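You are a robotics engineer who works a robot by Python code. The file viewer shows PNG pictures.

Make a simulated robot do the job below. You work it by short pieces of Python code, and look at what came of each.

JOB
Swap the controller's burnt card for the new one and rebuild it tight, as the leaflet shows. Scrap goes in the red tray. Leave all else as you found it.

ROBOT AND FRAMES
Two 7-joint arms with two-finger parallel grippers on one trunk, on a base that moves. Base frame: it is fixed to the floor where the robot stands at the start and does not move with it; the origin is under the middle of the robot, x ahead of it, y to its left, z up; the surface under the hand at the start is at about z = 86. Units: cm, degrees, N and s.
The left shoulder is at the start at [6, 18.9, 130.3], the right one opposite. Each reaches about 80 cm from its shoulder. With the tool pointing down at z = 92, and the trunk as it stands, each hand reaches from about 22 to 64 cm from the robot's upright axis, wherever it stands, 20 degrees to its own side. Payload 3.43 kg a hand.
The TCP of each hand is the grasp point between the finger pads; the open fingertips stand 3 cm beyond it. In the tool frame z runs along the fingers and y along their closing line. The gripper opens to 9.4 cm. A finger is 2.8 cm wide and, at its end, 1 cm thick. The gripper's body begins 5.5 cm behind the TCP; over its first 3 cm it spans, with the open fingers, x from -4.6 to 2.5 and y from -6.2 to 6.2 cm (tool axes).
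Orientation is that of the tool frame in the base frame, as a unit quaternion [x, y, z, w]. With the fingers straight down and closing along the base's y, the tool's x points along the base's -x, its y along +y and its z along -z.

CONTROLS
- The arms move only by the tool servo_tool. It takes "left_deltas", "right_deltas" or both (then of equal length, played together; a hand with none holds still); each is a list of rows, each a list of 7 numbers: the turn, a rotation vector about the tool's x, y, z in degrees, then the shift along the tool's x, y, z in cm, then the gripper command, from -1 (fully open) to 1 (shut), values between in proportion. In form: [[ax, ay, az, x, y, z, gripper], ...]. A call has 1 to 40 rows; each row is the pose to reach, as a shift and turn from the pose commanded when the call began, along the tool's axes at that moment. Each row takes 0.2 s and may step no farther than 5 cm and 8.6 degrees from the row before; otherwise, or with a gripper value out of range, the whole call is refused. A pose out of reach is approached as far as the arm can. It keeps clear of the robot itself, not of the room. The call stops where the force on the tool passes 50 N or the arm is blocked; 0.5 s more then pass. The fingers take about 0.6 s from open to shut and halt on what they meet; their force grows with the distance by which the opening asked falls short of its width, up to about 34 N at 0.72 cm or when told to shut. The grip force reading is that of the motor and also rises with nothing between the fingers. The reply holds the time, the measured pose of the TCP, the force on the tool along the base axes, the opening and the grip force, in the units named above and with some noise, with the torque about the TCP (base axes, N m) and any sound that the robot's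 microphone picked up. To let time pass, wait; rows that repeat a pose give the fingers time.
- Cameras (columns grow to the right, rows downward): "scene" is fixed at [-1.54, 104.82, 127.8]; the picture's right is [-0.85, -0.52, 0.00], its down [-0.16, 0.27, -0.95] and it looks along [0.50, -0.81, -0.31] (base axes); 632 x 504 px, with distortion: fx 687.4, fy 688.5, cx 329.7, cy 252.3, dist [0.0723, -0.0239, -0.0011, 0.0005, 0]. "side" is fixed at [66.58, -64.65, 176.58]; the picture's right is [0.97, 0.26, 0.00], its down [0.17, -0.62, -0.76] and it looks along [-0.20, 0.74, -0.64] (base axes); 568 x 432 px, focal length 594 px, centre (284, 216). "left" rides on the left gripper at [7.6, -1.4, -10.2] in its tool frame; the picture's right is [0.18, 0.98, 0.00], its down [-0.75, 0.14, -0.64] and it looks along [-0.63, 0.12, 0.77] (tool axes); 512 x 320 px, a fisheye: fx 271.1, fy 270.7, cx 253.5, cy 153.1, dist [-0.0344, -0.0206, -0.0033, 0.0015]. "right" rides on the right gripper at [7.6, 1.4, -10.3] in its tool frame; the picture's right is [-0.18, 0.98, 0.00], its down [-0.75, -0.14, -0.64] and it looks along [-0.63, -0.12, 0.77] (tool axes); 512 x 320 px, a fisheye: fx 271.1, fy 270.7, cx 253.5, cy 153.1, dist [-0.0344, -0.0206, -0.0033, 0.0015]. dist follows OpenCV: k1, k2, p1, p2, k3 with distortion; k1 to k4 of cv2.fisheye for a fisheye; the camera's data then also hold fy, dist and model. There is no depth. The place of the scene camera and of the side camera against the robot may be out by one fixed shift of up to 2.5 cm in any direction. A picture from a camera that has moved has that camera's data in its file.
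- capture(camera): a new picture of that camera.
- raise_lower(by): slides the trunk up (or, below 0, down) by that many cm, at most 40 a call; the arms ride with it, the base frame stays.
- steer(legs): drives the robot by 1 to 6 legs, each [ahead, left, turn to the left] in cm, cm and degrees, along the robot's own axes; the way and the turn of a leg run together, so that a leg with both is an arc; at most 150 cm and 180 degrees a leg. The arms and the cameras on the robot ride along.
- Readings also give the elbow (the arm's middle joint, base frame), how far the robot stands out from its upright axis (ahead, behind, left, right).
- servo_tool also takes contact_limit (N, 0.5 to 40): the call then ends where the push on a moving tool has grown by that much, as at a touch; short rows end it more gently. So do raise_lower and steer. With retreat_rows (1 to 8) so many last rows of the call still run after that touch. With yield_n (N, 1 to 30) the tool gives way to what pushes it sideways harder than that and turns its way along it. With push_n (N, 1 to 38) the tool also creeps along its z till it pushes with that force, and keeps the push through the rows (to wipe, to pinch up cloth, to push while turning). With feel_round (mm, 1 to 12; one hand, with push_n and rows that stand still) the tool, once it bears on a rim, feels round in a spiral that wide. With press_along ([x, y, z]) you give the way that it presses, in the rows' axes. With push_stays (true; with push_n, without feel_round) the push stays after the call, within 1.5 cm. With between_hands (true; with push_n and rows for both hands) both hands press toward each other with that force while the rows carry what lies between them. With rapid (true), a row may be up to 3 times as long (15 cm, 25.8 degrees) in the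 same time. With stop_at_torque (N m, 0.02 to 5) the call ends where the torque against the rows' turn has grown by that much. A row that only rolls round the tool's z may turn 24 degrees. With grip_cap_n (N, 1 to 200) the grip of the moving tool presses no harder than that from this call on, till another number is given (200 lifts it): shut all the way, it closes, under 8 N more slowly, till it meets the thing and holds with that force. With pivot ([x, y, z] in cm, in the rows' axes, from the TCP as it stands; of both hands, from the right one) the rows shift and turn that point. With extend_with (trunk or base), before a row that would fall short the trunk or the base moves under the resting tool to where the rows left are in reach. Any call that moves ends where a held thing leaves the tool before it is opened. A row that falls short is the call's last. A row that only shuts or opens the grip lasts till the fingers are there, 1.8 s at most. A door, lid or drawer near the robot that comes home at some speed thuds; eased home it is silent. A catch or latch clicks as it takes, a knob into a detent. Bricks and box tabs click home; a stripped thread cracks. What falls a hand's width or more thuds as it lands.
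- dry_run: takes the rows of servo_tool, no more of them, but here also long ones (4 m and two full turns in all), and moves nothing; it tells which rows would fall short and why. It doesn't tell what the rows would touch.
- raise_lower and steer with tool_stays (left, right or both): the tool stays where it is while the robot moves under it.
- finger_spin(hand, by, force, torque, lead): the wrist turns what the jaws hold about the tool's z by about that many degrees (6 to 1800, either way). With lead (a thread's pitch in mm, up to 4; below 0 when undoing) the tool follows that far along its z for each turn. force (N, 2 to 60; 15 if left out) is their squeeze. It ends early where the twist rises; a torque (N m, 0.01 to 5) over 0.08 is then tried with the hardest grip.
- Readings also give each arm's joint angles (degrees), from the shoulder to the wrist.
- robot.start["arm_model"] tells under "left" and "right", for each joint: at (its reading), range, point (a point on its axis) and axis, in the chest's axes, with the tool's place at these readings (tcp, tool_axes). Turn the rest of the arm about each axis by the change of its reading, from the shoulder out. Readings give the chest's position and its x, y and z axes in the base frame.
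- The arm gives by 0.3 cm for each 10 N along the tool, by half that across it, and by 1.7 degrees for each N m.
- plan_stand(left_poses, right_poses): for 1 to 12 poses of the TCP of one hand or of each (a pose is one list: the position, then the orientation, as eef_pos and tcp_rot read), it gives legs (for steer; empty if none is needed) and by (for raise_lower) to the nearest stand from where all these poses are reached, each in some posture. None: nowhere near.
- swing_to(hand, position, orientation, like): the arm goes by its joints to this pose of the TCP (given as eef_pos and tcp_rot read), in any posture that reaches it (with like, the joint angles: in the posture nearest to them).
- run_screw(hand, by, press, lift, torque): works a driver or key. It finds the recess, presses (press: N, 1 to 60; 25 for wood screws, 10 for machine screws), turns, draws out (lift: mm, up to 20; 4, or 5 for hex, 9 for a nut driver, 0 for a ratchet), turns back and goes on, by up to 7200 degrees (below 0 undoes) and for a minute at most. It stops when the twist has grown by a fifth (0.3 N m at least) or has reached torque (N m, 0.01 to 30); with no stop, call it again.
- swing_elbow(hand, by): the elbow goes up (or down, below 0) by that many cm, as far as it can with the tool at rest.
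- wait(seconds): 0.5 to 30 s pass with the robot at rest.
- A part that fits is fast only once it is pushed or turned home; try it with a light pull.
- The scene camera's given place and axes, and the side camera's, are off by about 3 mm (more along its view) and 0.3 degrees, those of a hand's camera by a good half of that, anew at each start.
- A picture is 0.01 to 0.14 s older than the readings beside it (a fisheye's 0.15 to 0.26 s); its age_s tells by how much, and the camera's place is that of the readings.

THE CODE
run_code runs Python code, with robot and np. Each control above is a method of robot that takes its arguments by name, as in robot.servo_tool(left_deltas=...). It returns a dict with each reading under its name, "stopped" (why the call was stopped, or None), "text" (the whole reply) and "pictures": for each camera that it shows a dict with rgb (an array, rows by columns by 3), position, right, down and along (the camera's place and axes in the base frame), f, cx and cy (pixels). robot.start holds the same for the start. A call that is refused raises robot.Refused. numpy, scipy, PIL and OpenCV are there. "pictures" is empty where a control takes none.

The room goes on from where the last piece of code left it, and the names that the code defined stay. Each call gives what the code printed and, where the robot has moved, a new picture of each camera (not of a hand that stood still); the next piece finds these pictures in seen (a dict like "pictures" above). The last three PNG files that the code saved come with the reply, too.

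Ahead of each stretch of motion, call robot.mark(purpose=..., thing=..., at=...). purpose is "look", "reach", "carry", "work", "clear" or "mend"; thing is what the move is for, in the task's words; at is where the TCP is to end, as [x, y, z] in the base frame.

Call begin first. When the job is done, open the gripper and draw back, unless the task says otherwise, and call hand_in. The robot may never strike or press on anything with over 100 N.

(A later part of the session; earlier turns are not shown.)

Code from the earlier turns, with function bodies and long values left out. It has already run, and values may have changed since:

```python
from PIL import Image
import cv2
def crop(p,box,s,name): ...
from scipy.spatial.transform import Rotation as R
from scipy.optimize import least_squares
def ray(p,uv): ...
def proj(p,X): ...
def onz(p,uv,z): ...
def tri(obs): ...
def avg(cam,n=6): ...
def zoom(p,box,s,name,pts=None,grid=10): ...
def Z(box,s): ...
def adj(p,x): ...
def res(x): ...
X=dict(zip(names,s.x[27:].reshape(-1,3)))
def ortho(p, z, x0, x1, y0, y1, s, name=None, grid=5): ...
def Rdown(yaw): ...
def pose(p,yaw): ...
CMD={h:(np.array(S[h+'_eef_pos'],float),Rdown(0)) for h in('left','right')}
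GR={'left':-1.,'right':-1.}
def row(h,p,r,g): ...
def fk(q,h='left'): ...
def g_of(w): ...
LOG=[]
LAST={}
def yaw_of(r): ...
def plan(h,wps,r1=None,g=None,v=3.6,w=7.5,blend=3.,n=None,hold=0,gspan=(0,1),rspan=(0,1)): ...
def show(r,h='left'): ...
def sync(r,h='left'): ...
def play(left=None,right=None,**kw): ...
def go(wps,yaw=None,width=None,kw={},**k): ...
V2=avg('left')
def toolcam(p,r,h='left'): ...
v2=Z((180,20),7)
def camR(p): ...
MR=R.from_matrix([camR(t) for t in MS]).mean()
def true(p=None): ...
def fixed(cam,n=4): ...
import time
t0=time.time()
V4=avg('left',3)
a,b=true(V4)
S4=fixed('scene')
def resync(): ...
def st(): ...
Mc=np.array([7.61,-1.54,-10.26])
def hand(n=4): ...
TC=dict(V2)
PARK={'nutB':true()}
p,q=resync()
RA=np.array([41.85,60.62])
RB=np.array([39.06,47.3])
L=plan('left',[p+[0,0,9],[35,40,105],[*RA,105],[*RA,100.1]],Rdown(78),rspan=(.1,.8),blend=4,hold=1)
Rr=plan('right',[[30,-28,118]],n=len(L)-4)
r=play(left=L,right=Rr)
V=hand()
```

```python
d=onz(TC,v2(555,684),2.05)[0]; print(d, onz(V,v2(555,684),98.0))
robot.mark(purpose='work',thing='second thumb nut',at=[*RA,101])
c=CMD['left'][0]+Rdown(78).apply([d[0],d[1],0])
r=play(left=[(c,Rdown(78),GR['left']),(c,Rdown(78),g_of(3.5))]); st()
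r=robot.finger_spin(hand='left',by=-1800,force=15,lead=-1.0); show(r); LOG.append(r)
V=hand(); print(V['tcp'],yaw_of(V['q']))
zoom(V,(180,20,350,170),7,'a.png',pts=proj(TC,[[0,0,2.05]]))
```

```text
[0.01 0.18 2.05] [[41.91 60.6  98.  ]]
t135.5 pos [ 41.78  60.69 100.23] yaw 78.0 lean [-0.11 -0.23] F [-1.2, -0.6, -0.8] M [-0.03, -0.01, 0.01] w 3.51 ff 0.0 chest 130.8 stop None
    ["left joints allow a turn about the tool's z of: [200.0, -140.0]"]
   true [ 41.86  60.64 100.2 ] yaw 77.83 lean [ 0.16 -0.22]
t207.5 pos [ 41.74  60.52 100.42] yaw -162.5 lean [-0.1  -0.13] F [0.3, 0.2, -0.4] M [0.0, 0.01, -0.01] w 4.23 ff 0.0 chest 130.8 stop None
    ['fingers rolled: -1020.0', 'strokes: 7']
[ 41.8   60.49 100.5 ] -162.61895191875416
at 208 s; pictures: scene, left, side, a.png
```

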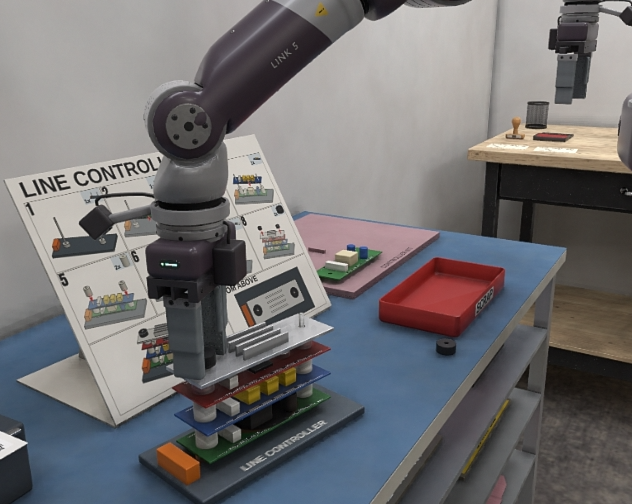

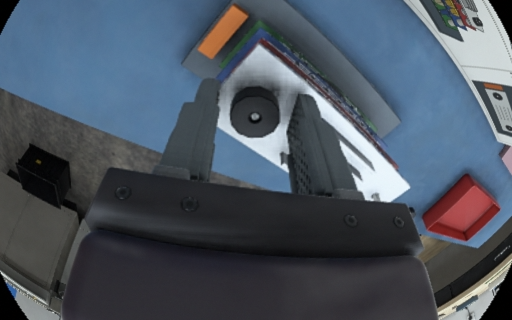

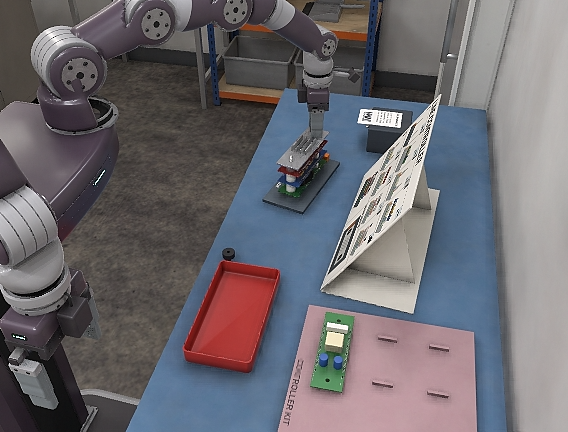

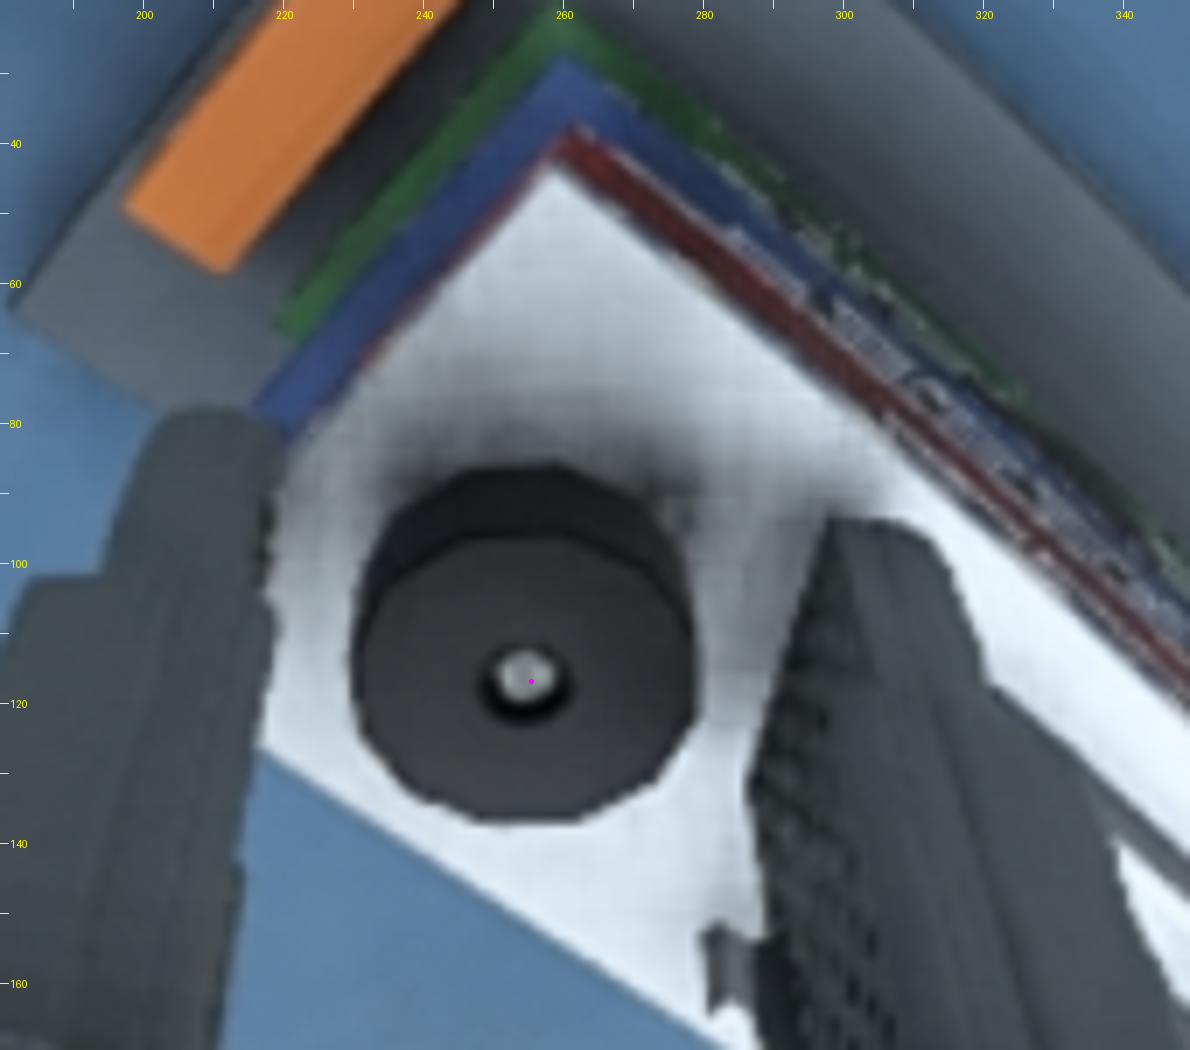

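```python
r=robot.finger_spin(hand='left',by=-1000,force=15,lead=-1.0); show(r); LOG.append(r)
V=hand(); print(V['tcp'],yaw_of(V['q']),r['left_joint angles'])
zoom(V,(180,20,350,170),7,'a.png',pts=proj(TC,[[0,0,2.05]]))
```

```text
t250.0 pos [ 41.77  60.43 101.06] yaw -162.4 lean [0. 0.] F [0.2, 0.5, -0.6] M [0.01, 0.0, -0.03] w 2.75 ff 12.7 chest 130.8 stop it has come off its thread and is still held
    ['fingers rolled: -540.0', 'strokes: 4', 'stopped: it has come off its thread and is still held']
[ 41.69  60.5  101.12] -162.47270771709833 [49.4, 68.9, 12.7, 45.9, 0.2, 52.4, 148.1]
at 250 s; pictures: scene, left, side, a.png
```

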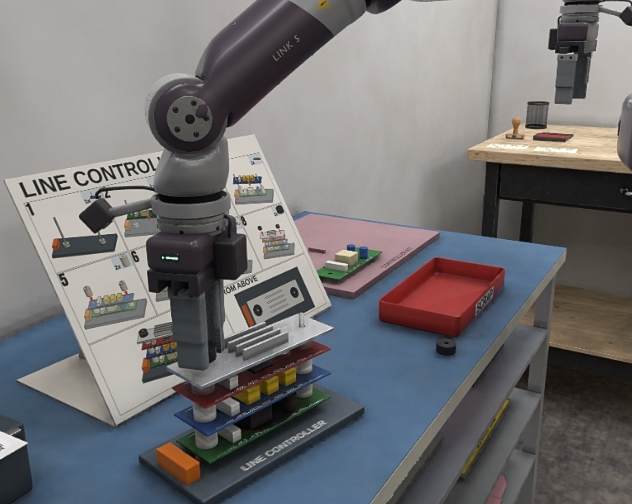

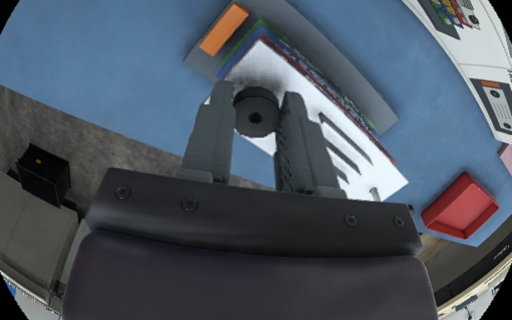

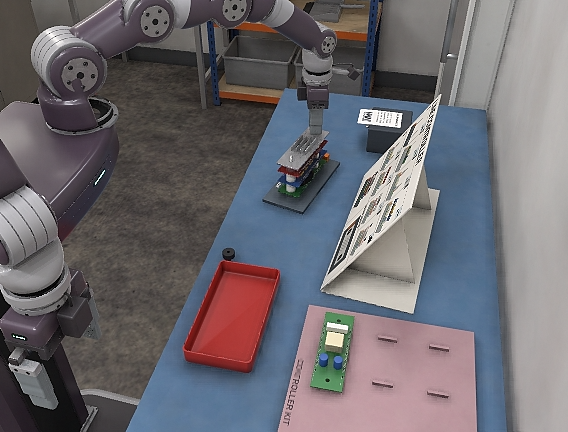

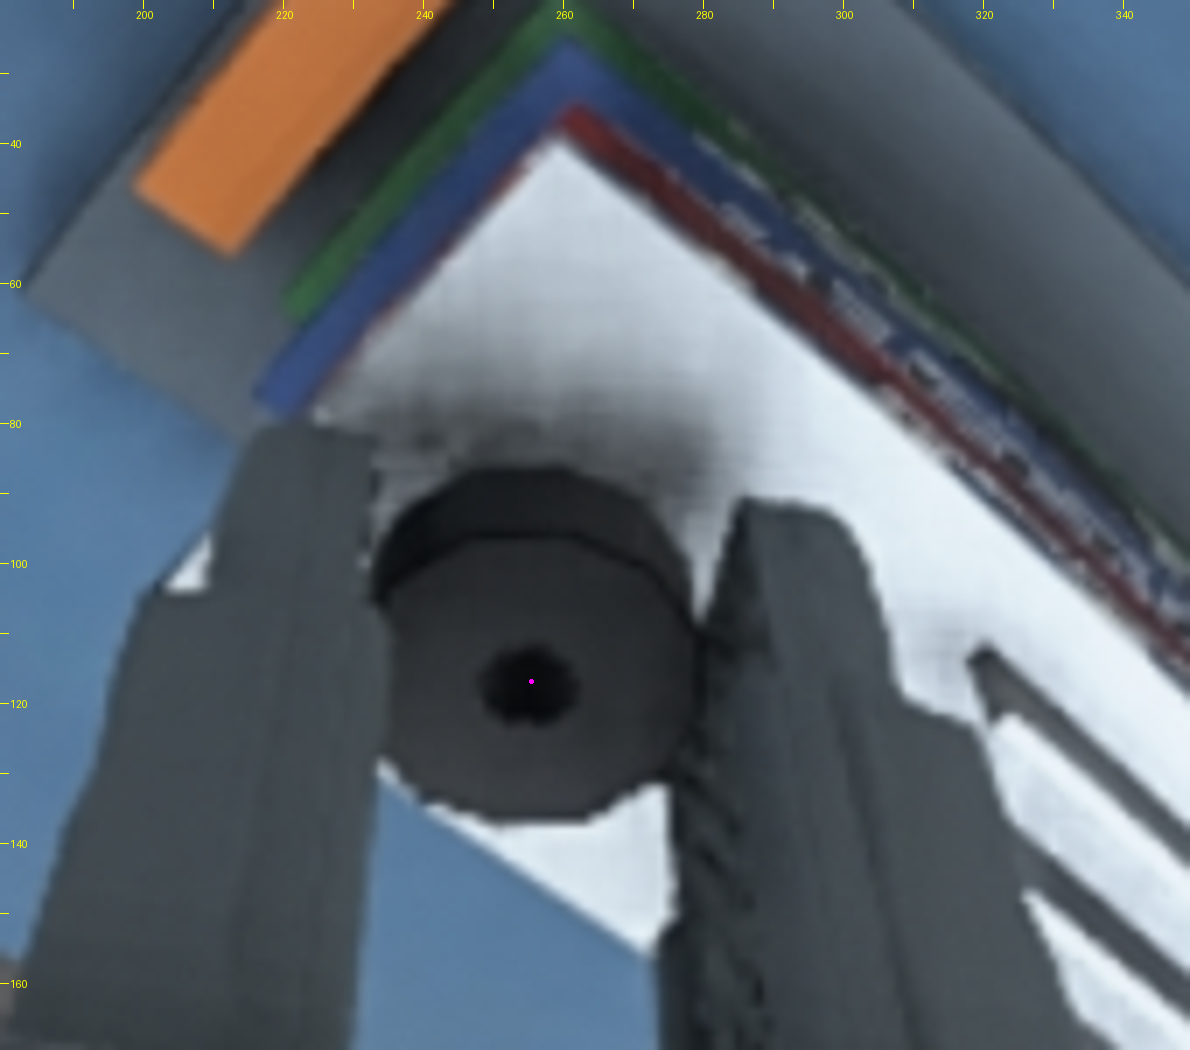

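```python
p,q=resync(); GR['left']=1.
robot.mark(purpose='carry',thing='second thumb nut',at=[30.92,37.4,89.1])
r=go([p+[0,0,4.5],[31.5,42,102],[30.92,37.4,97],[30.92,37.4,89.9]],90,rspan=(.1,.85),kw=dict(grip_cap_n=20))
p,q=resync()
r=go([[30.92,37.4,88.6]],n=7,kw=dict(contact_limit=2.5))
p,q=resync(); st(); PARK['nutA']=(p,q)
robot.mark(purpose='clear',thing='second thumb nut',at=list(p+[0,0,4]))
r=play(left=[(p,q,g_of(4.4))]*2)
CEN=(RA+RB)/2
robot.mark(purpose='reach',thing='top plate',at=[*CEN,98.8])
r=go([p+[0,0,9],[33,43,104],[*CEN,104.5],[*CEN,98.8]],78,7.4,rspan=(.15,.8),gspan=(.1,.5),blend=4,hold=1)
V=hand(); print(V['tcp'],yaw_of(V['q']))
zoom(V,(150,0,380,210),5,'a.png',pts=proj(TC,[[0,0,2.05],[6.78,0,2.05],[-6.78,0,2.05],[0,2.9,2.05],[0,-2.9,2.05]]))
S4=fixed('scene'); zoom(S4,(150,260,350,420),6,'b.png')
```

```text
t256.1 pos [31.11 37.21 90.03] yaw 90.2 lean [ 0.08 -0.24] F [0.2, -1.0, 0.0] M [0.0, -0.01, 0.0] w 2.71 ff 20.1 chest 130.7 stop None
    ["left joints allow a turn about the tool's z of: [360.0, -280.0]"]
t257.7 pos [30.93 37.32 89.24] yaw 90.2 lean [ 0.   -0.16] F [-0.2, -0.1, -0.6] M [-0.01, -0.02, 0.03] w 2.71 ff 19.8 chest 130.7 stop stopped in row 5 (left hand): the force on the tool changed by as much as was asked; the commanded pose now lies on the row's line, as far along as the tool got
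    ["left joints allow a turn about the tool's z of: [360.0, -280.0]", "stopped in row 5 (left hand): the force on the tool changed by as much as was asked; the commanded pose now lies on the row's line, as far along as the tool got"]
   true [30.87 37.33 89.25] yaw 90.24 lean [-0.03  0.01]
t258.4 pos [30.94 37.31 89.25] yaw 90.2 lean [-0.08 -0.24] F [0.2, 0.3, -1.2] M [0.01, -0.03, 0.0] w 4.43 ff 0.0 chest 130.7 stop None
    ["left joints allow a turn about the tool's z of: [360.0, -280.0]"]
t261.8 pos [40.53 53.85 98.91] yaw 78.1 lean [0. 0.] F [0.0, 0.1, 0.8] M [0.02, -0.05, -0.02] w 7.38 ff 0.0 chest 130.4 stop None
    ["left joints allow a turn about the tool's z of: [200.0, -140.0]"]
[40.52 53.98 98.73] 77.92336225558459
at 262 s; pictures: scene, left, side, a.png, b.png
```

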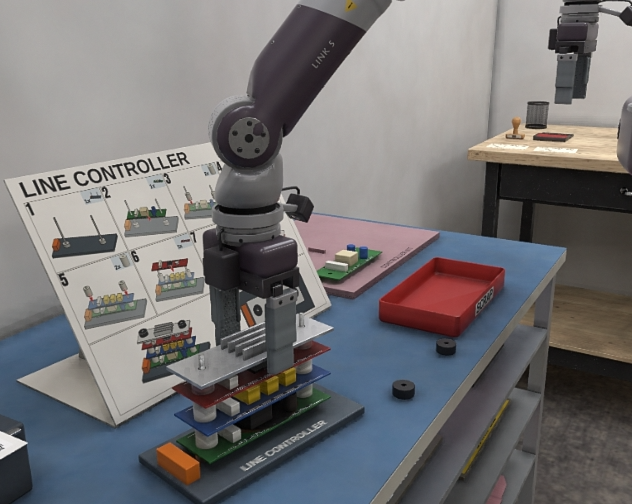

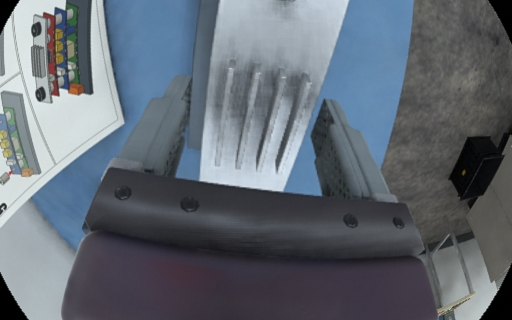

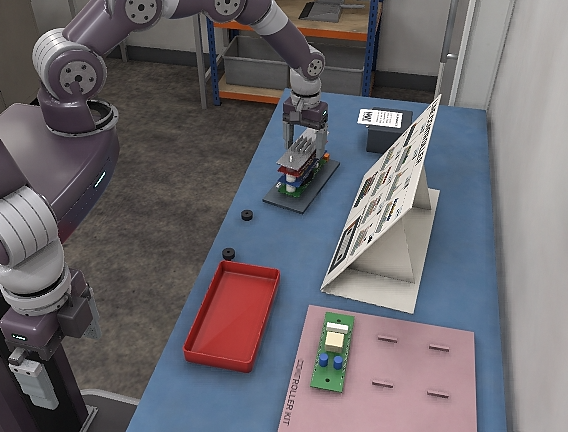

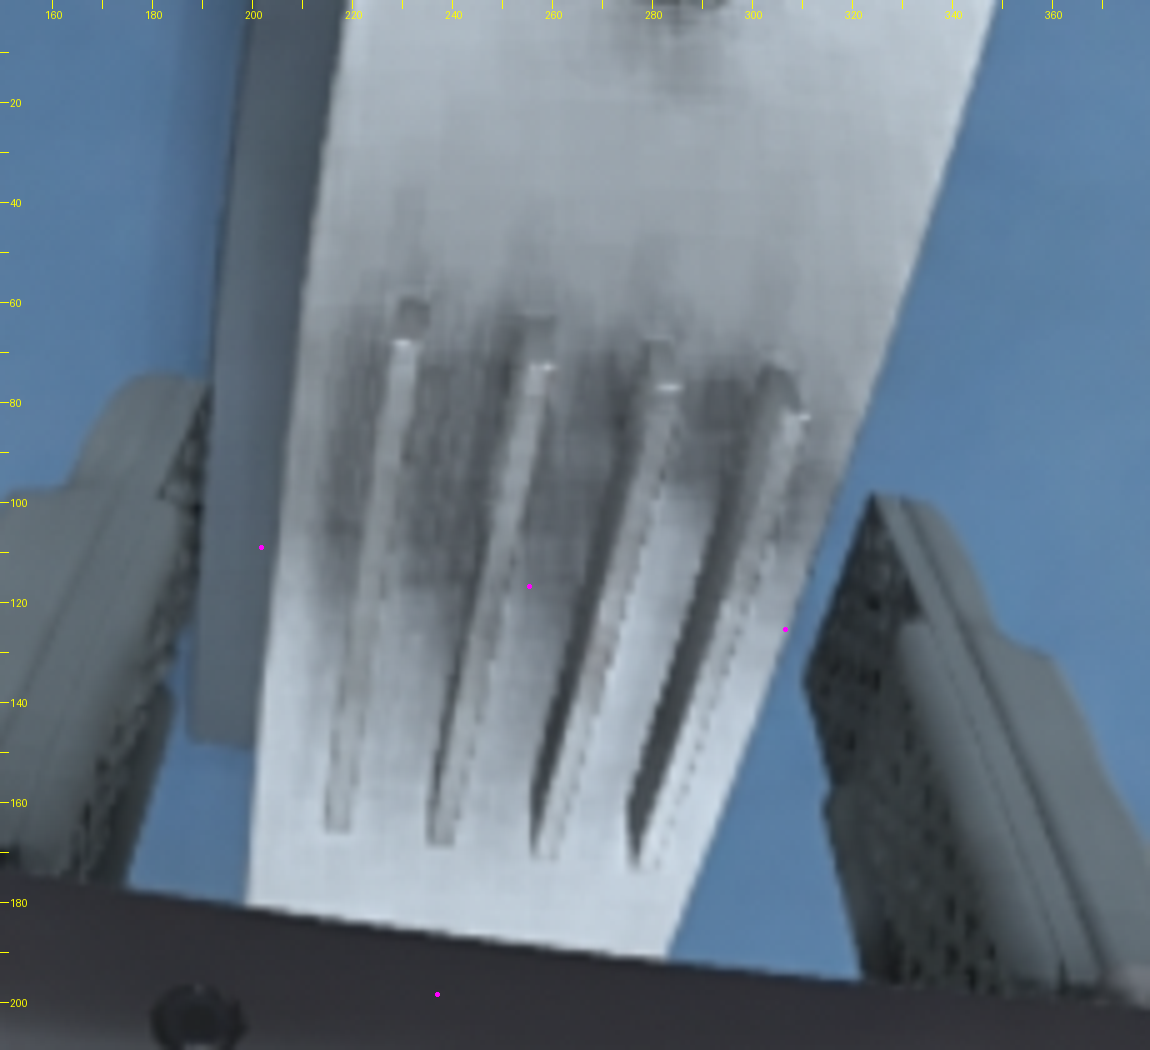

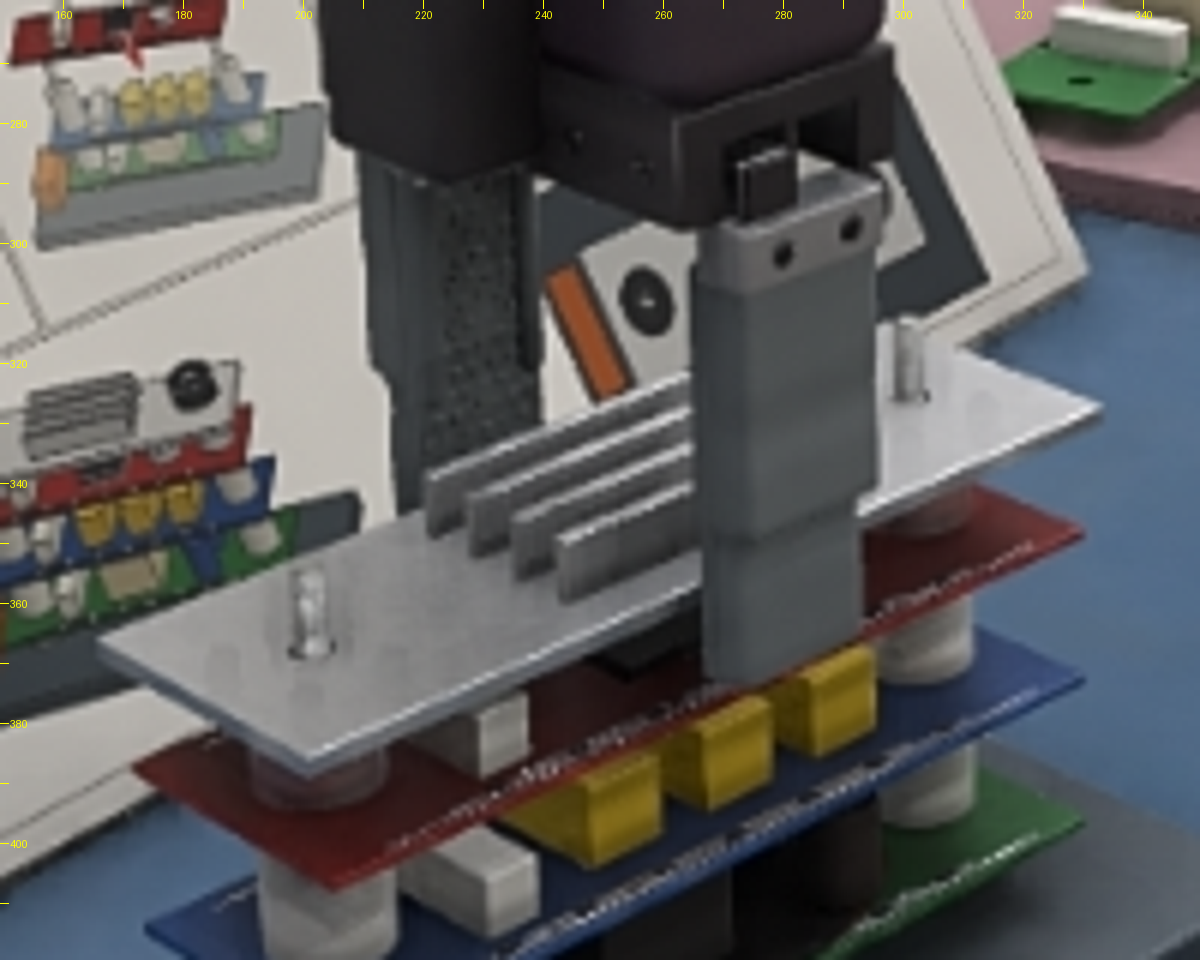

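```python
from scipy.ndimage import map_coordinates,gaussian_filter1d
def samp(p,cam,P):
    uv=proj(cam,P.reshape(-1,3)); im=p['rgb'].astype(float)
    return np.stack([map_coordinates(im[...,c],[uv[:,1],uv[:,0]],order=3,mode='nearest') for c in range(3)],-1).reshape(P.shape[:-1]+(3,))
def edges(p,z,w,xs,y0=0,rng=.45,cam=None,fn=None,verbose=True):
    cam=cam or TC; out=[]
    for sgn in(-1,1):
        ys=y0+sgn*w/2+np.arange(-rng,rng,.01)
        P=np.stack(np.broadcast_arrays(np.array(xs)[:,None],ys[None],z),-1)
        I=samp(p,cam,P)
        if fn is None: G=np.linalg.norm(gaussian_filter1d(I,4,axis=1,order=1),axis=-1)
        else: G=-sgn*gaussian_filter1d(fn(I),4,axis=1,order=1)
        e=ys[G.argmax(1)]
        s=least_squares(lambda k:(k[0]+k[1]*np.array(xs)-e)/.015,[np.median(e),0],loss='cauchy')
        out.append((s.x[0],np.degrees(np.arctan(s.x[1])),np.median(np.abs(s.fun))*.015))
    o=np.array(out)
    if verbose: print('edges',np.round(o,3).tolist(),'mid %.3f width %.3f ang %.2f'%(o[:,0].mean(),o[1,0]-o[0,0],o[:,1].mean()))
    return o[:,0].mean(),o[:,1].mean(),o[1,0]-o[0,0]
def tview(p,z,x0,x1,y0,y1,s,name=None,marks=(),cam=None):
    # tool-frame plan view: up=+x, right=+y
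    H=int((x1-x0)*s);W=int((y1-y0)*s)
    xs=x1-(np.arange(H)+.5)/s; ys=y0+(np.arange(W)+.5)/s
    P=np.stack(np.broadcast_arrays(xs[:,None],ys[None],z),-1)
    uv=proj(cam or TC,P.reshape(-1,3)).reshape(H,W,2).astype(np.float32)
    im=np.ascontiguousarray(cv2.remap(p['rgb'],uv[...,0],uv[...,1],cv2.INTER_CUBIC))
    for x in np.arange(np.ceil(x0),x1):
        cv2.putText(im,'%g'%x,(12,int((x1-x)*s)+4),0,.4,(255,255,0)); cv2.line(im,(0,int((x1-x)*s)),(10,int((x1-x)*s)),(255,255,0))
    for y in np.arange(np.ceil(y0),y1):
        cv2.putText(im,'%g'%y,(int((y-y0)*s)-4,22),0,.4,(255,255,0)); cv2.line(im,(int((y-y0)*s),0),(int((y-y0)*s),10),(255,255,0))
    for m in marks:
        c=(int((m[1]-y0)*s*16),int((x1-m[0])*s*16)); cv2.circle(im,c,int((m[2] if len(m)>2 else .02)*s*16),(255,0,255),1,cv2.LINE_AA,4)
    if name: Image.fromarray(im).save(name)
    return im
for z in(1.9,2.1,2.3): e=edges(V,z,5.8,np.arange(-4.5,6,.25))
tview(V,2.1,-6,7,-4,4,70,'a.png');
```

```text
edges [[-2.722, -0.046, 0.01], [2.876, 0.116, 0.009]] mid 0.077 width 5.598 ang 0.03
edges [[-2.742, -0.059, 0.008], [2.945, 0.164, 0.01]] mid 0.101 width 5.687 ang 0.05
edges [[-2.76, -0.053, 0.009], [3.018, 0.112, 0.006]] mid 0.129 width 5.778 ang 0.03
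at 262 s; pictures: a.png
```

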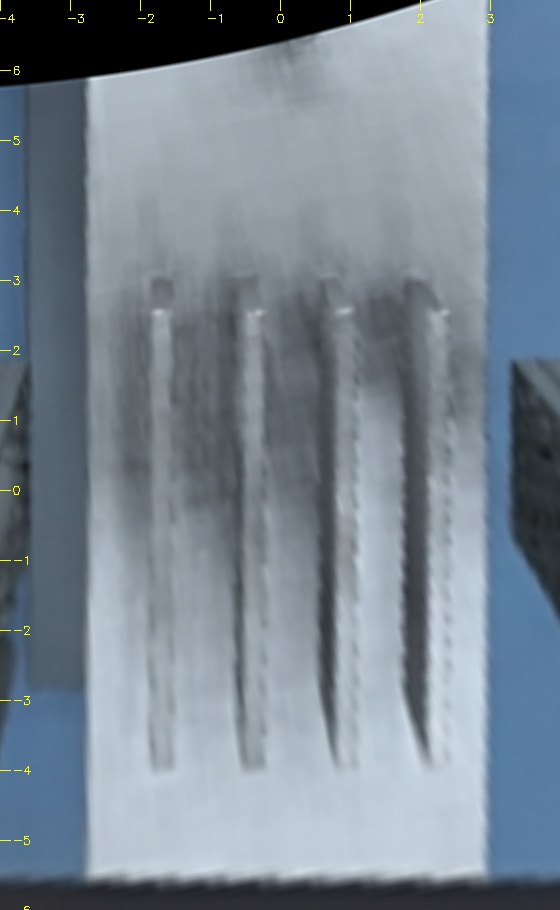

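```python
def tshift(dx,dy,dz=0): 
    p,q=CMD['left']; return p+q.apply([dx,dy,dz])
c=tshift(1.5,.11); q=CMD['left'][1]
r=play(left=plan('left',[c],g=g_of(6.5),n=3)+[(c,q,1.)]*4,grip_cap_n=25)
V=hand(); print(V['tcp'],yaw_of(V['q'])); REF={'plate':V}
e=edges(V,2.2,5.8,np.r_[np.arange(-5,-1.5,.25),np.arange(2.5,6,.25)])
tview(V,2.2,-6,7,-4,4,70,'a.png',marks=[(5.28,0,.4)]);
```

```text
t263.8 pos [40.14 52.48 98.88] yaw 78.1 lean [-0.09 -0.07] F [1.4, 1.3, 0.6] M [0.03, -0.04, 0.02] w 5.77 ff 22.5 chest 130.5 stop None
    ["left joints allow a turn about the tool's z of: [200.0, -130.0]"]
[40.01 52.56 98.88] 78.02855265590242
edges [[-2.897, -0.12, 0.006], [2.92, 0.038, 0.007]] mid 0.011 width 5.817 ang -0.04
at 264 s; pictures: scene, left, side, a.png
```

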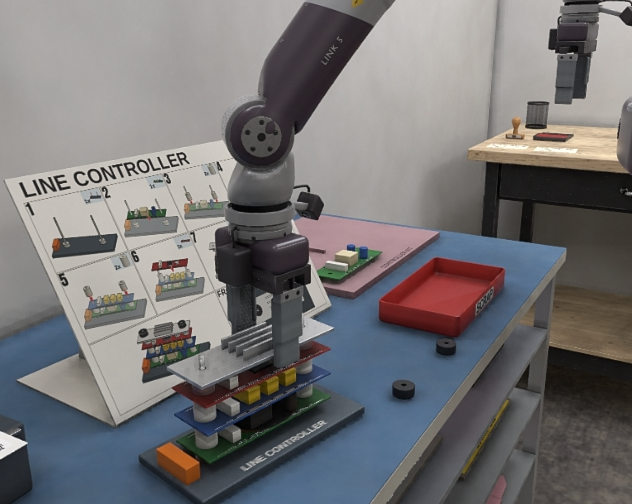

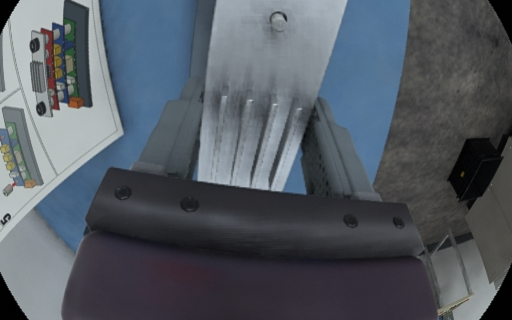

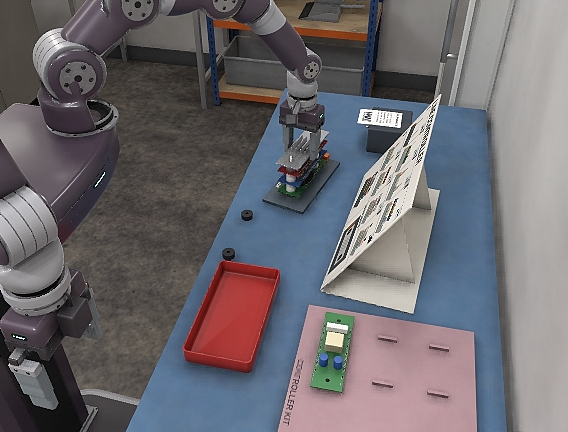

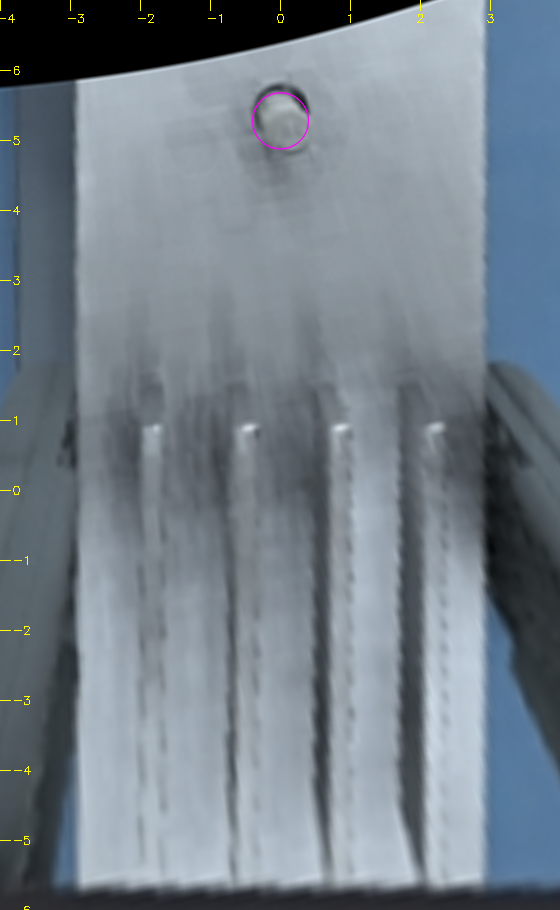

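```python
def play(left=None,right=None,keep=True,**kw):
    a={}
    if left and right:
        n=max(len(left),len(right)); left=left+[left[-1]]*(n-len(left)); right=right+[right[-1]]*(n-len(right))
    for h,pl in(('left',left),('right',right)):
        if pl: a[h+'_deltas']=[row(h,*x) for x in pl]
    r=robot.servo_tool(**a,**kw)
    for h,pl in(('left',left),('right',right)):
        if pl:
            CMD[h]=(np.array(pl[-1][0],float),pl[-1][1]); GR[h]=pl[-1][2]
            if r['stopped'] or 'push_n' in kw or 'yield_n' in kw:
                p,q=true(); m=np.array(r[h+'_eef_pos'])
                vertical=np.ptp(np.array([x[0][:2] for x in pl]),axis=0).max()<1e-6
                if keep and vertical and 'yield_n' not in kw and 'feel_round' not in kw: CMD[h][0][2]=(p[2]+m[2])/2
                else: CMD[h]=((p+m+[0,.12,0])/2,q)
            show(r,h)
    LAST['r']=r; LOG.append(r)
    return r
def show(r,h='left'):
    q=R.from_quat(r[h+'_tcp_rot']); zt=q.apply([0,0,1])
    print('t%.1f'%r['clock'],'cmd',CMD[h][0],'pos',np.array(r[h+'_eef_pos']),'yaw %.1f'%yaw_of(q),'F',r[h+'_ft_force'],'M',r[h+'_moment'],'w',r[h+'_grip_width'],'ff',r[h+'_finger_force'],'| stop:',(r['stopped'] or '')[:90])
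    ex=[l for l in r['text'].split('\n') if not any(l.startswith(k) for k in('clock','left_','right_','trunk','robot x','stands','chest','left joints allow','right joints allow','stopped in row'))]
    if ex: print('   ',ex)
def vert(dz,n,limit,hold=0):
    p,q=CMD['left']
    return play(left=[(p+[0,0,dz*(k+1)/n],q,GR['left']) for k in range(n)]+[(p+[0,0,dz],q,GR['left'])]*hold,contact_limit=limit)
ON={'plate':(CMD['left'][0].copy(),CMD['left'][1])}
robot.mark(purpose='carry',thing='top plate',at=[39.2,29.2,90.3])
r=vert(4.8,10,8)
if not r['stopped']:
    p=CMD['left'][0]
    r=go([p+[0,0,2.5],[39.2,29.2,p[2]+2.5],[39.2,29.2,91.2]],90,rspan=(.15,.7),blend=3)
    V=hand(); e=edges(V,2.2,5.8,np.r_[np.arange(-5,-1.5,.25),np.arange(2.5,6,.25)])
    tview(V,2.2,-6,7,-4,4,70,'a.png',marks=[(5.38,0,.4)]); REF['plate_free']=V
    r=vert(-1.5,8,3)
```

```text
t266.5 cmd [ 40.04  52.52 103.6 ] pos [ 40.29  52.63 103.55] yaw 78.0 F [-0.3, -0.1, -1.6] M [-0.03, 0.0, 0.02] w 5.77 ff 22.3 | stop: 
t270.6 cmd [39.2 29.2 91.2] pos [39.28 29.22 91.17] yaw 90.0 F [-0.7, 0.5, -1.9] M [-0.01, 0.01, 0.02] w 5.77 ff 22.2 | stop: 
edges [[-2.899, -0.079, 0.005], [2.932, 0.035, 0.005]] mid 0.016 width 5.831 ang -0.02
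t272.6 cmd [39.2  29.2  90.14] pos [39.32 29.22 90.15] yaw 90.0 F [-0.9, 0.2, 1.6] M [0.07, 0.07, 0.01] w 5.77 ff 22.8 | stop: stopped in row 7 (left hand): the force on the tool changed by as much as was asked; the c
at 273 s; pictures: scene, left, side, a.png
```

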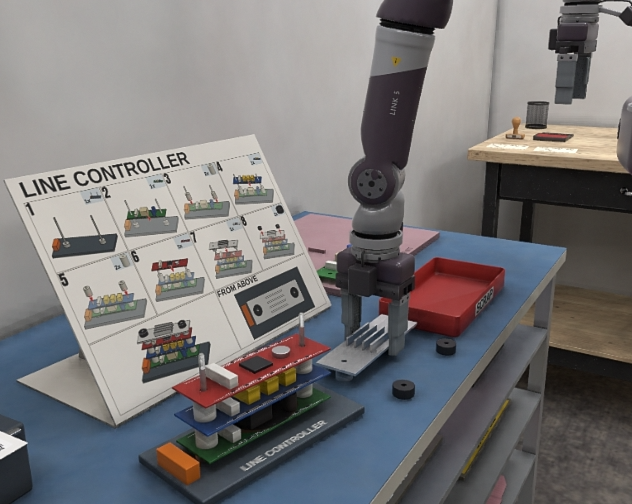

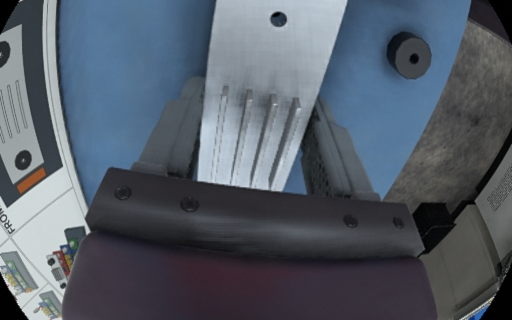

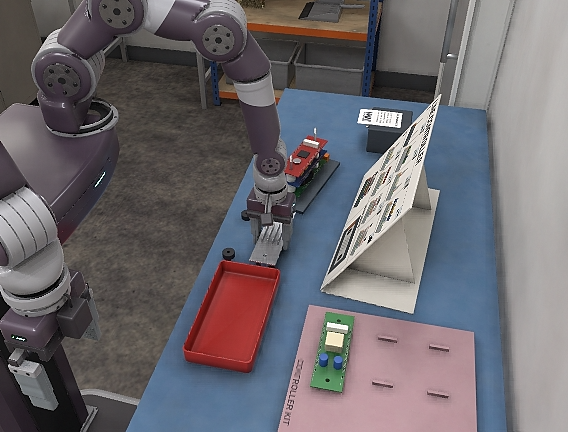

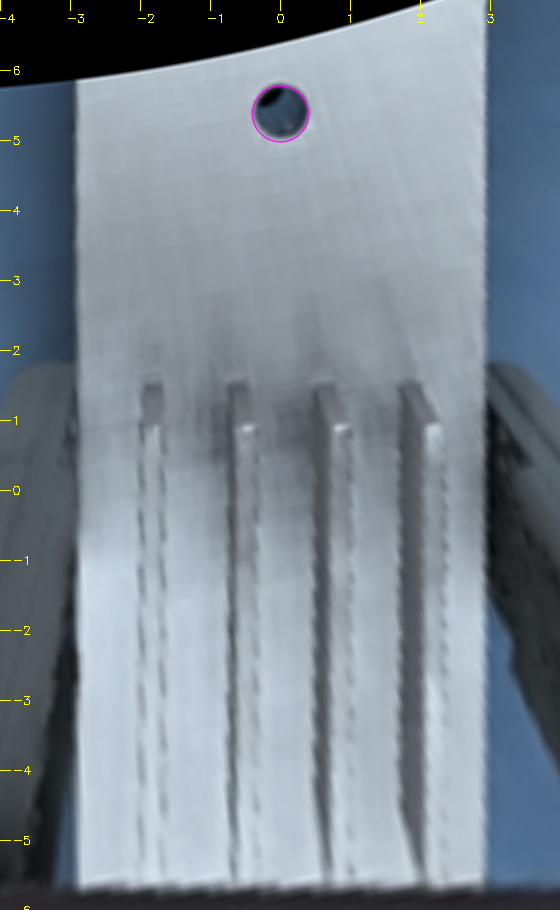

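```python
def release(w,thing,n=2):
    p,q=CMD['left']; robot.mark(purpose='clear',thing=thing,at=list(map(float,p+[0,0,5])))
    return play(left=[(p,q,g_of(w))]*n)
PARK['plate']=(CMD['left'][0].copy(),CMD['left'][1])
release(7.0,'top plate')
p=CMD['left'][0]; G=ON['plate'][0][:2]
robot.mark(purpose='reach',thing='red card',at=[*G,96.5])
r=go([[p[0],p[1],104],[*G,104],[*G,96.5]],78,rspan=(.25,.75),blend=4,hold=1)
V=hand(); print(V['tcp'])
e=edges(V,2.35,5.6,np.r_[np.arange(-5,-1.5,.25),np.arange(2.5,6,.25)],fn=lambda I:I[...,0]-I[...,2])
tview(V,2.35,-6,7,-4,4,70,'a.png',marks=[(5.38,0,.4)]);
```

```text
t273.3 cmd [39.2  29.2  90.14] pos [39.32 29.25 90.07] yaw 90.0 F [0.4, 0.2, -0.5] M [0.03, -0.01, -0.01] w 6.97 ff 0.1 | stop: 
t277.4 cmd [40.04 52.52 96.5 ] pos [40.08 52.62 96.44] yaw 78.0 F [0.5, 0.1, -0.7] M [0.01, -0.02, 0.0] w 6.97 ff 0.1 | stop: 
[40.13 52.66 96.48]
edges [[-2.813, 0.082, 0.007], [2.909, -0.119, 0.002]] mid 0.048 width 5.722 ang -0.02
at 277 s; pictures: scene, left, side, a.png
```

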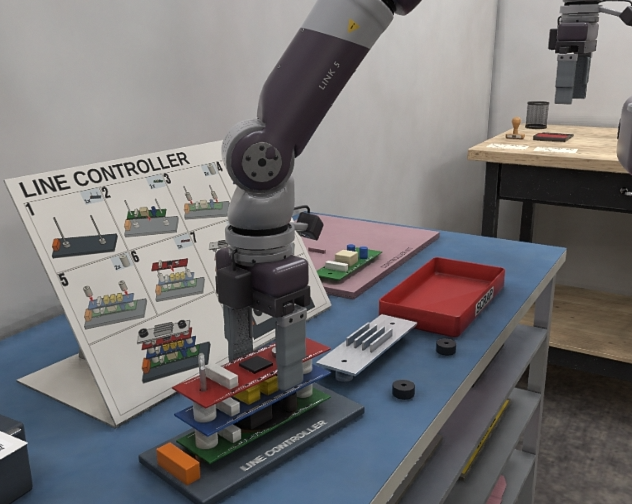

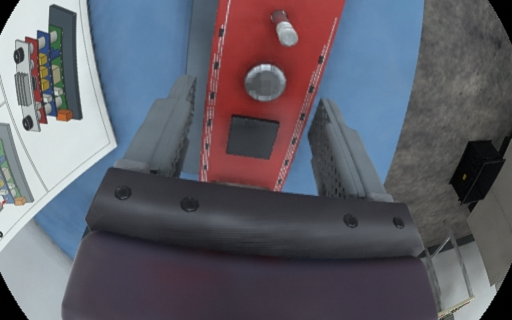

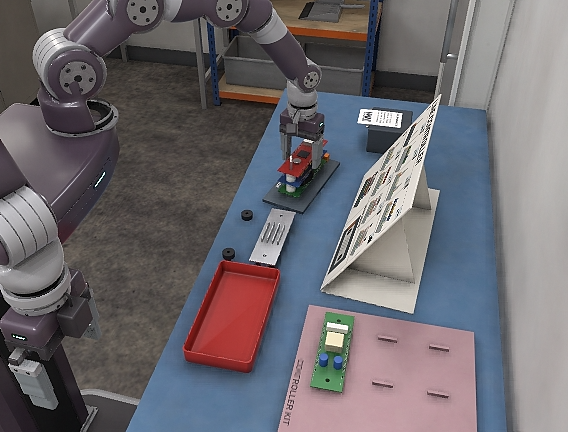

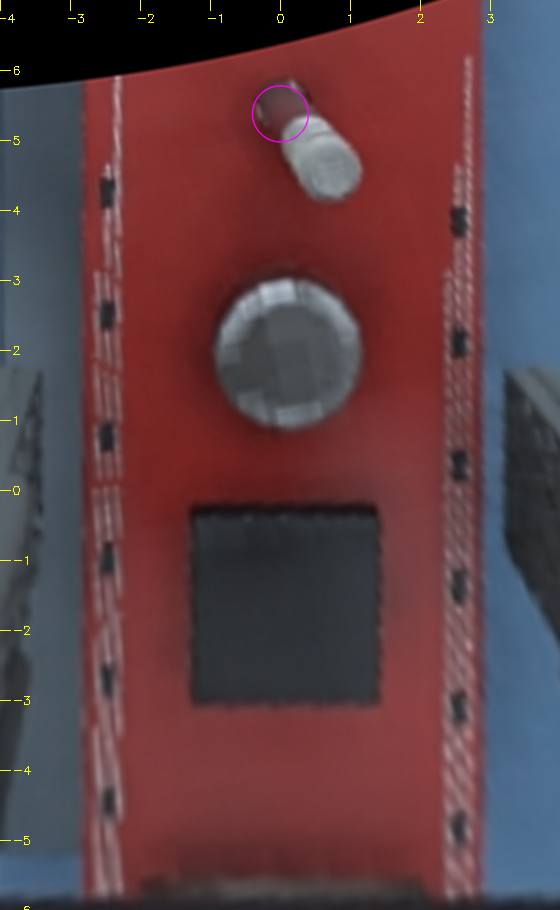

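```python
XS=np.r_[np.arange(-5,-1.5,.25),np.arange(2.5,5.6,.25)]
def grip(dx=0,dy=0,w=None,cap=20,n=4):
    c=tshift(dx,dy); q=CMD['left'][1]
    pre=[] if w is None else [(c,q,g_of(w))]
    return play(left=pre+[(c,q,1.)]*n,grip_cap_n=cap)
grip(0,.03,6.2)
V=hand(); REF['red']=V; ON['red']=(CMD['left'][0].copy(),CMD['left'][1])
fr=lambda I:I[...,0]-I[...,2]
e=edges(V,2.35,5.6,XS,fn=fr)
robot.mark(purpose='carry',thing='red card',at=[30.9,29.25,89.3])
r=vert(4.8,10,8)
if not r['stopped']:
    p=CMD['left'][0]
    r=go([p+[0,0,2.5],[30.9,29.25,p[2]+2.5],[30.9,29.25,90.2]],90,rspan=(.15,.7),blend=3)
    V=hand(); e=edges(V,2.35,5.6,XS,fn=fr); REF['red_free']=V
    tview(V,2.35,-6,7,-4,4,70,'a.png',marks=[(5.42,0,.4)])
    r=vert(-1.5,8,2.5)
    S4=fixed('scene'); zoom(S4,(320,280,500,430),6,'b.png')
```

```text
t279.0 cmd [40.01 52.52 96.5 ] pos [40.28 52.69 96.39] yaw 78.0 F [-0.8, 0.7, 1.7] M [-0.08, 0.05, 0.0] w 5.55 ff 19.7 | stop: 
edges [[-2.826, 0.034, 0.004], [2.88, -0.129, 0.002]] mid 0.027 width 5.706 ang -0.05
t281.5 cmd [ 40.01  52.52 101.3 ] pos [ 40.09  52.65 101.37] yaw 78.0 F [0.6, -0.8, -0.9] M [0.03, -0.01, 0.01] w 5.55 ff 20.0 | stop: 
t285.3 cmd [30.9  29.25 90.2 ] pos [30.99 29.28 90.24] yaw 90.0 F [0.5, 0.5, -0.6] M [-0.02, -0.03, -0.01] w 5.55 ff 19.9 | stop: 
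edges [[-2.824, -0.014, 0.006], [2.867, -0.094, 0.002]] mid 0.022 width 5.691 ang -0.05
t286.9 cmd [30.9  29.25 89.5 ] pos [31.09 29.31 89.47] yaw 90.0 F [0.0, -1.2, -0.2] M [-0.02, -0.03, 0.02] w 5.55 ff 19.9 | stop: stopped in row 5 (left hand): the force on the tool changed by as much as was asked; the c
at 287 s; pictures: scene, left, side, a.png, b.png
```

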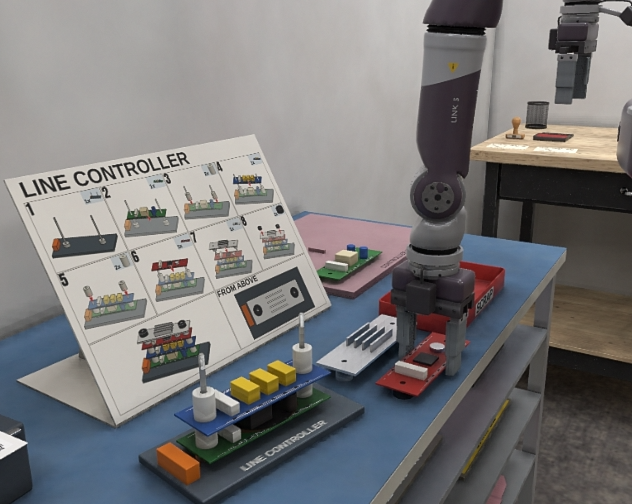

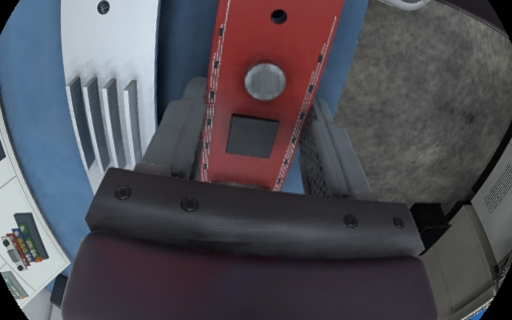

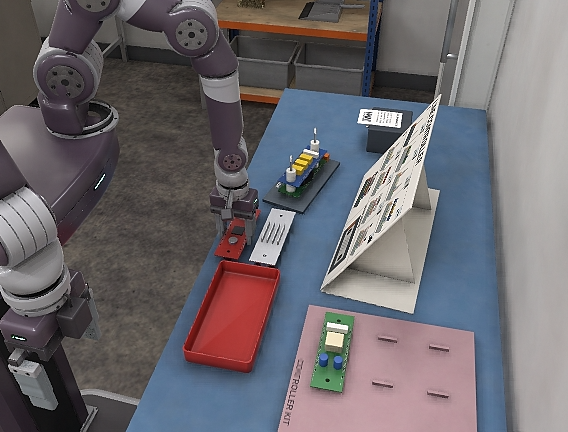

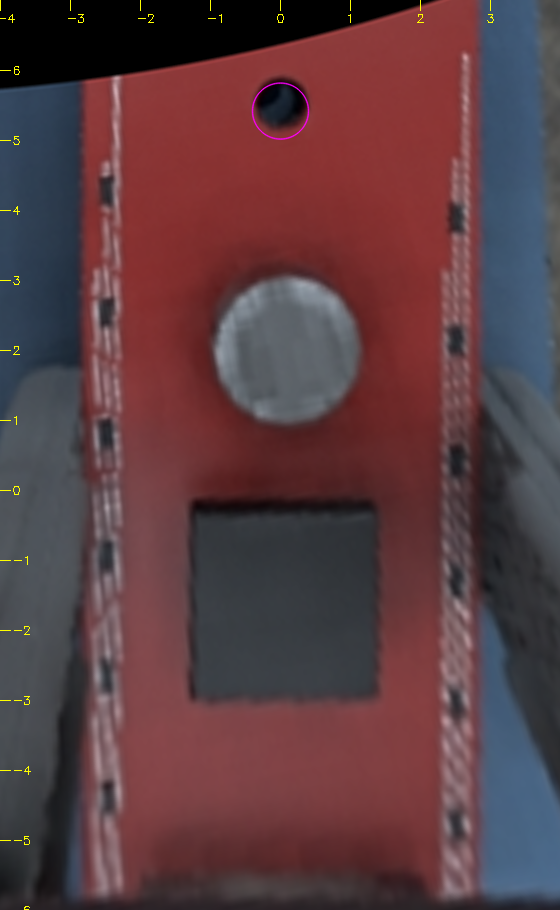

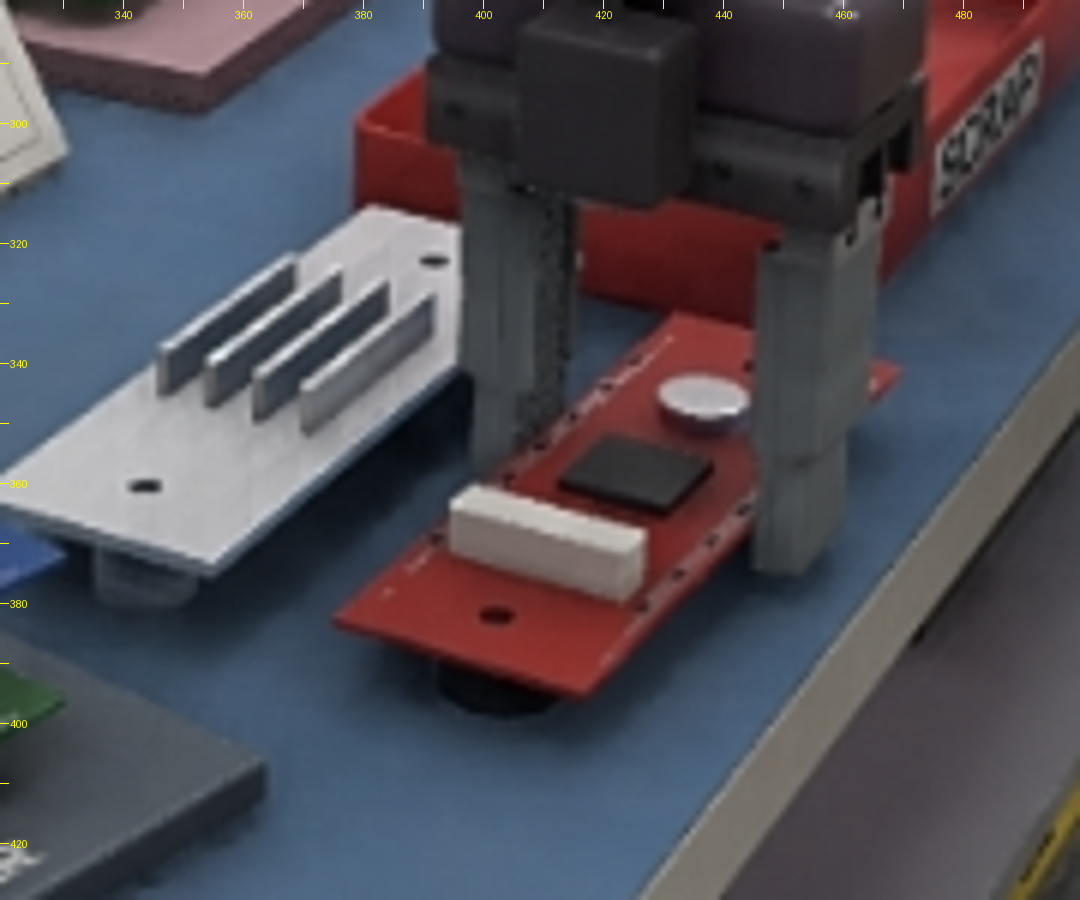

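```python
PARK['red']=(CMD['left'][0].copy(),CMD['left'][1])
release(6.8,'red card')
cB=np.array([38.88,47.19]); cA=cB+13.56*np.array([np.cos(np.radians(78)),np.sin(np.radians(78))])
p=CMD['left'][0]
robot.mark(purpose='reach',thing='upper spacer',at=[*cB,95.5])
r=go([[p[0],p[1],103.5],[*cB,103.5],[*cB,95.5]],78,3.8,rspan=(.3,.75),gspan=(.25,.6),blend=3.5,hold=1)
V=hand(); print(V['tcp'])
tview(V,1.5,-3,3,-3,3,120,'a.png',marks=[(0,0,.4),(0,0,1.1)]);
```

```text
t287.8 cmd [30.9  29.25 89.5 ] pos [31.09 29.34 89.51] yaw 90.0 F [0.2, 0.9, -0.7] M [0.0, 0.05, -0.03] w 6.79 ff 0.0 | stop: 
t291.7 cmd [38.88 47.19 95.5 ] pos [39.   47.35 95.54] yaw 78.0 F [0.7, -0.1, 0.0] M [0.02, -0.02, 0.01] w 3.8 ff 0.1 | stop: 
[38.93 47.31 95.45]
at 292 s; pictures: scene, left, side, a.png
```

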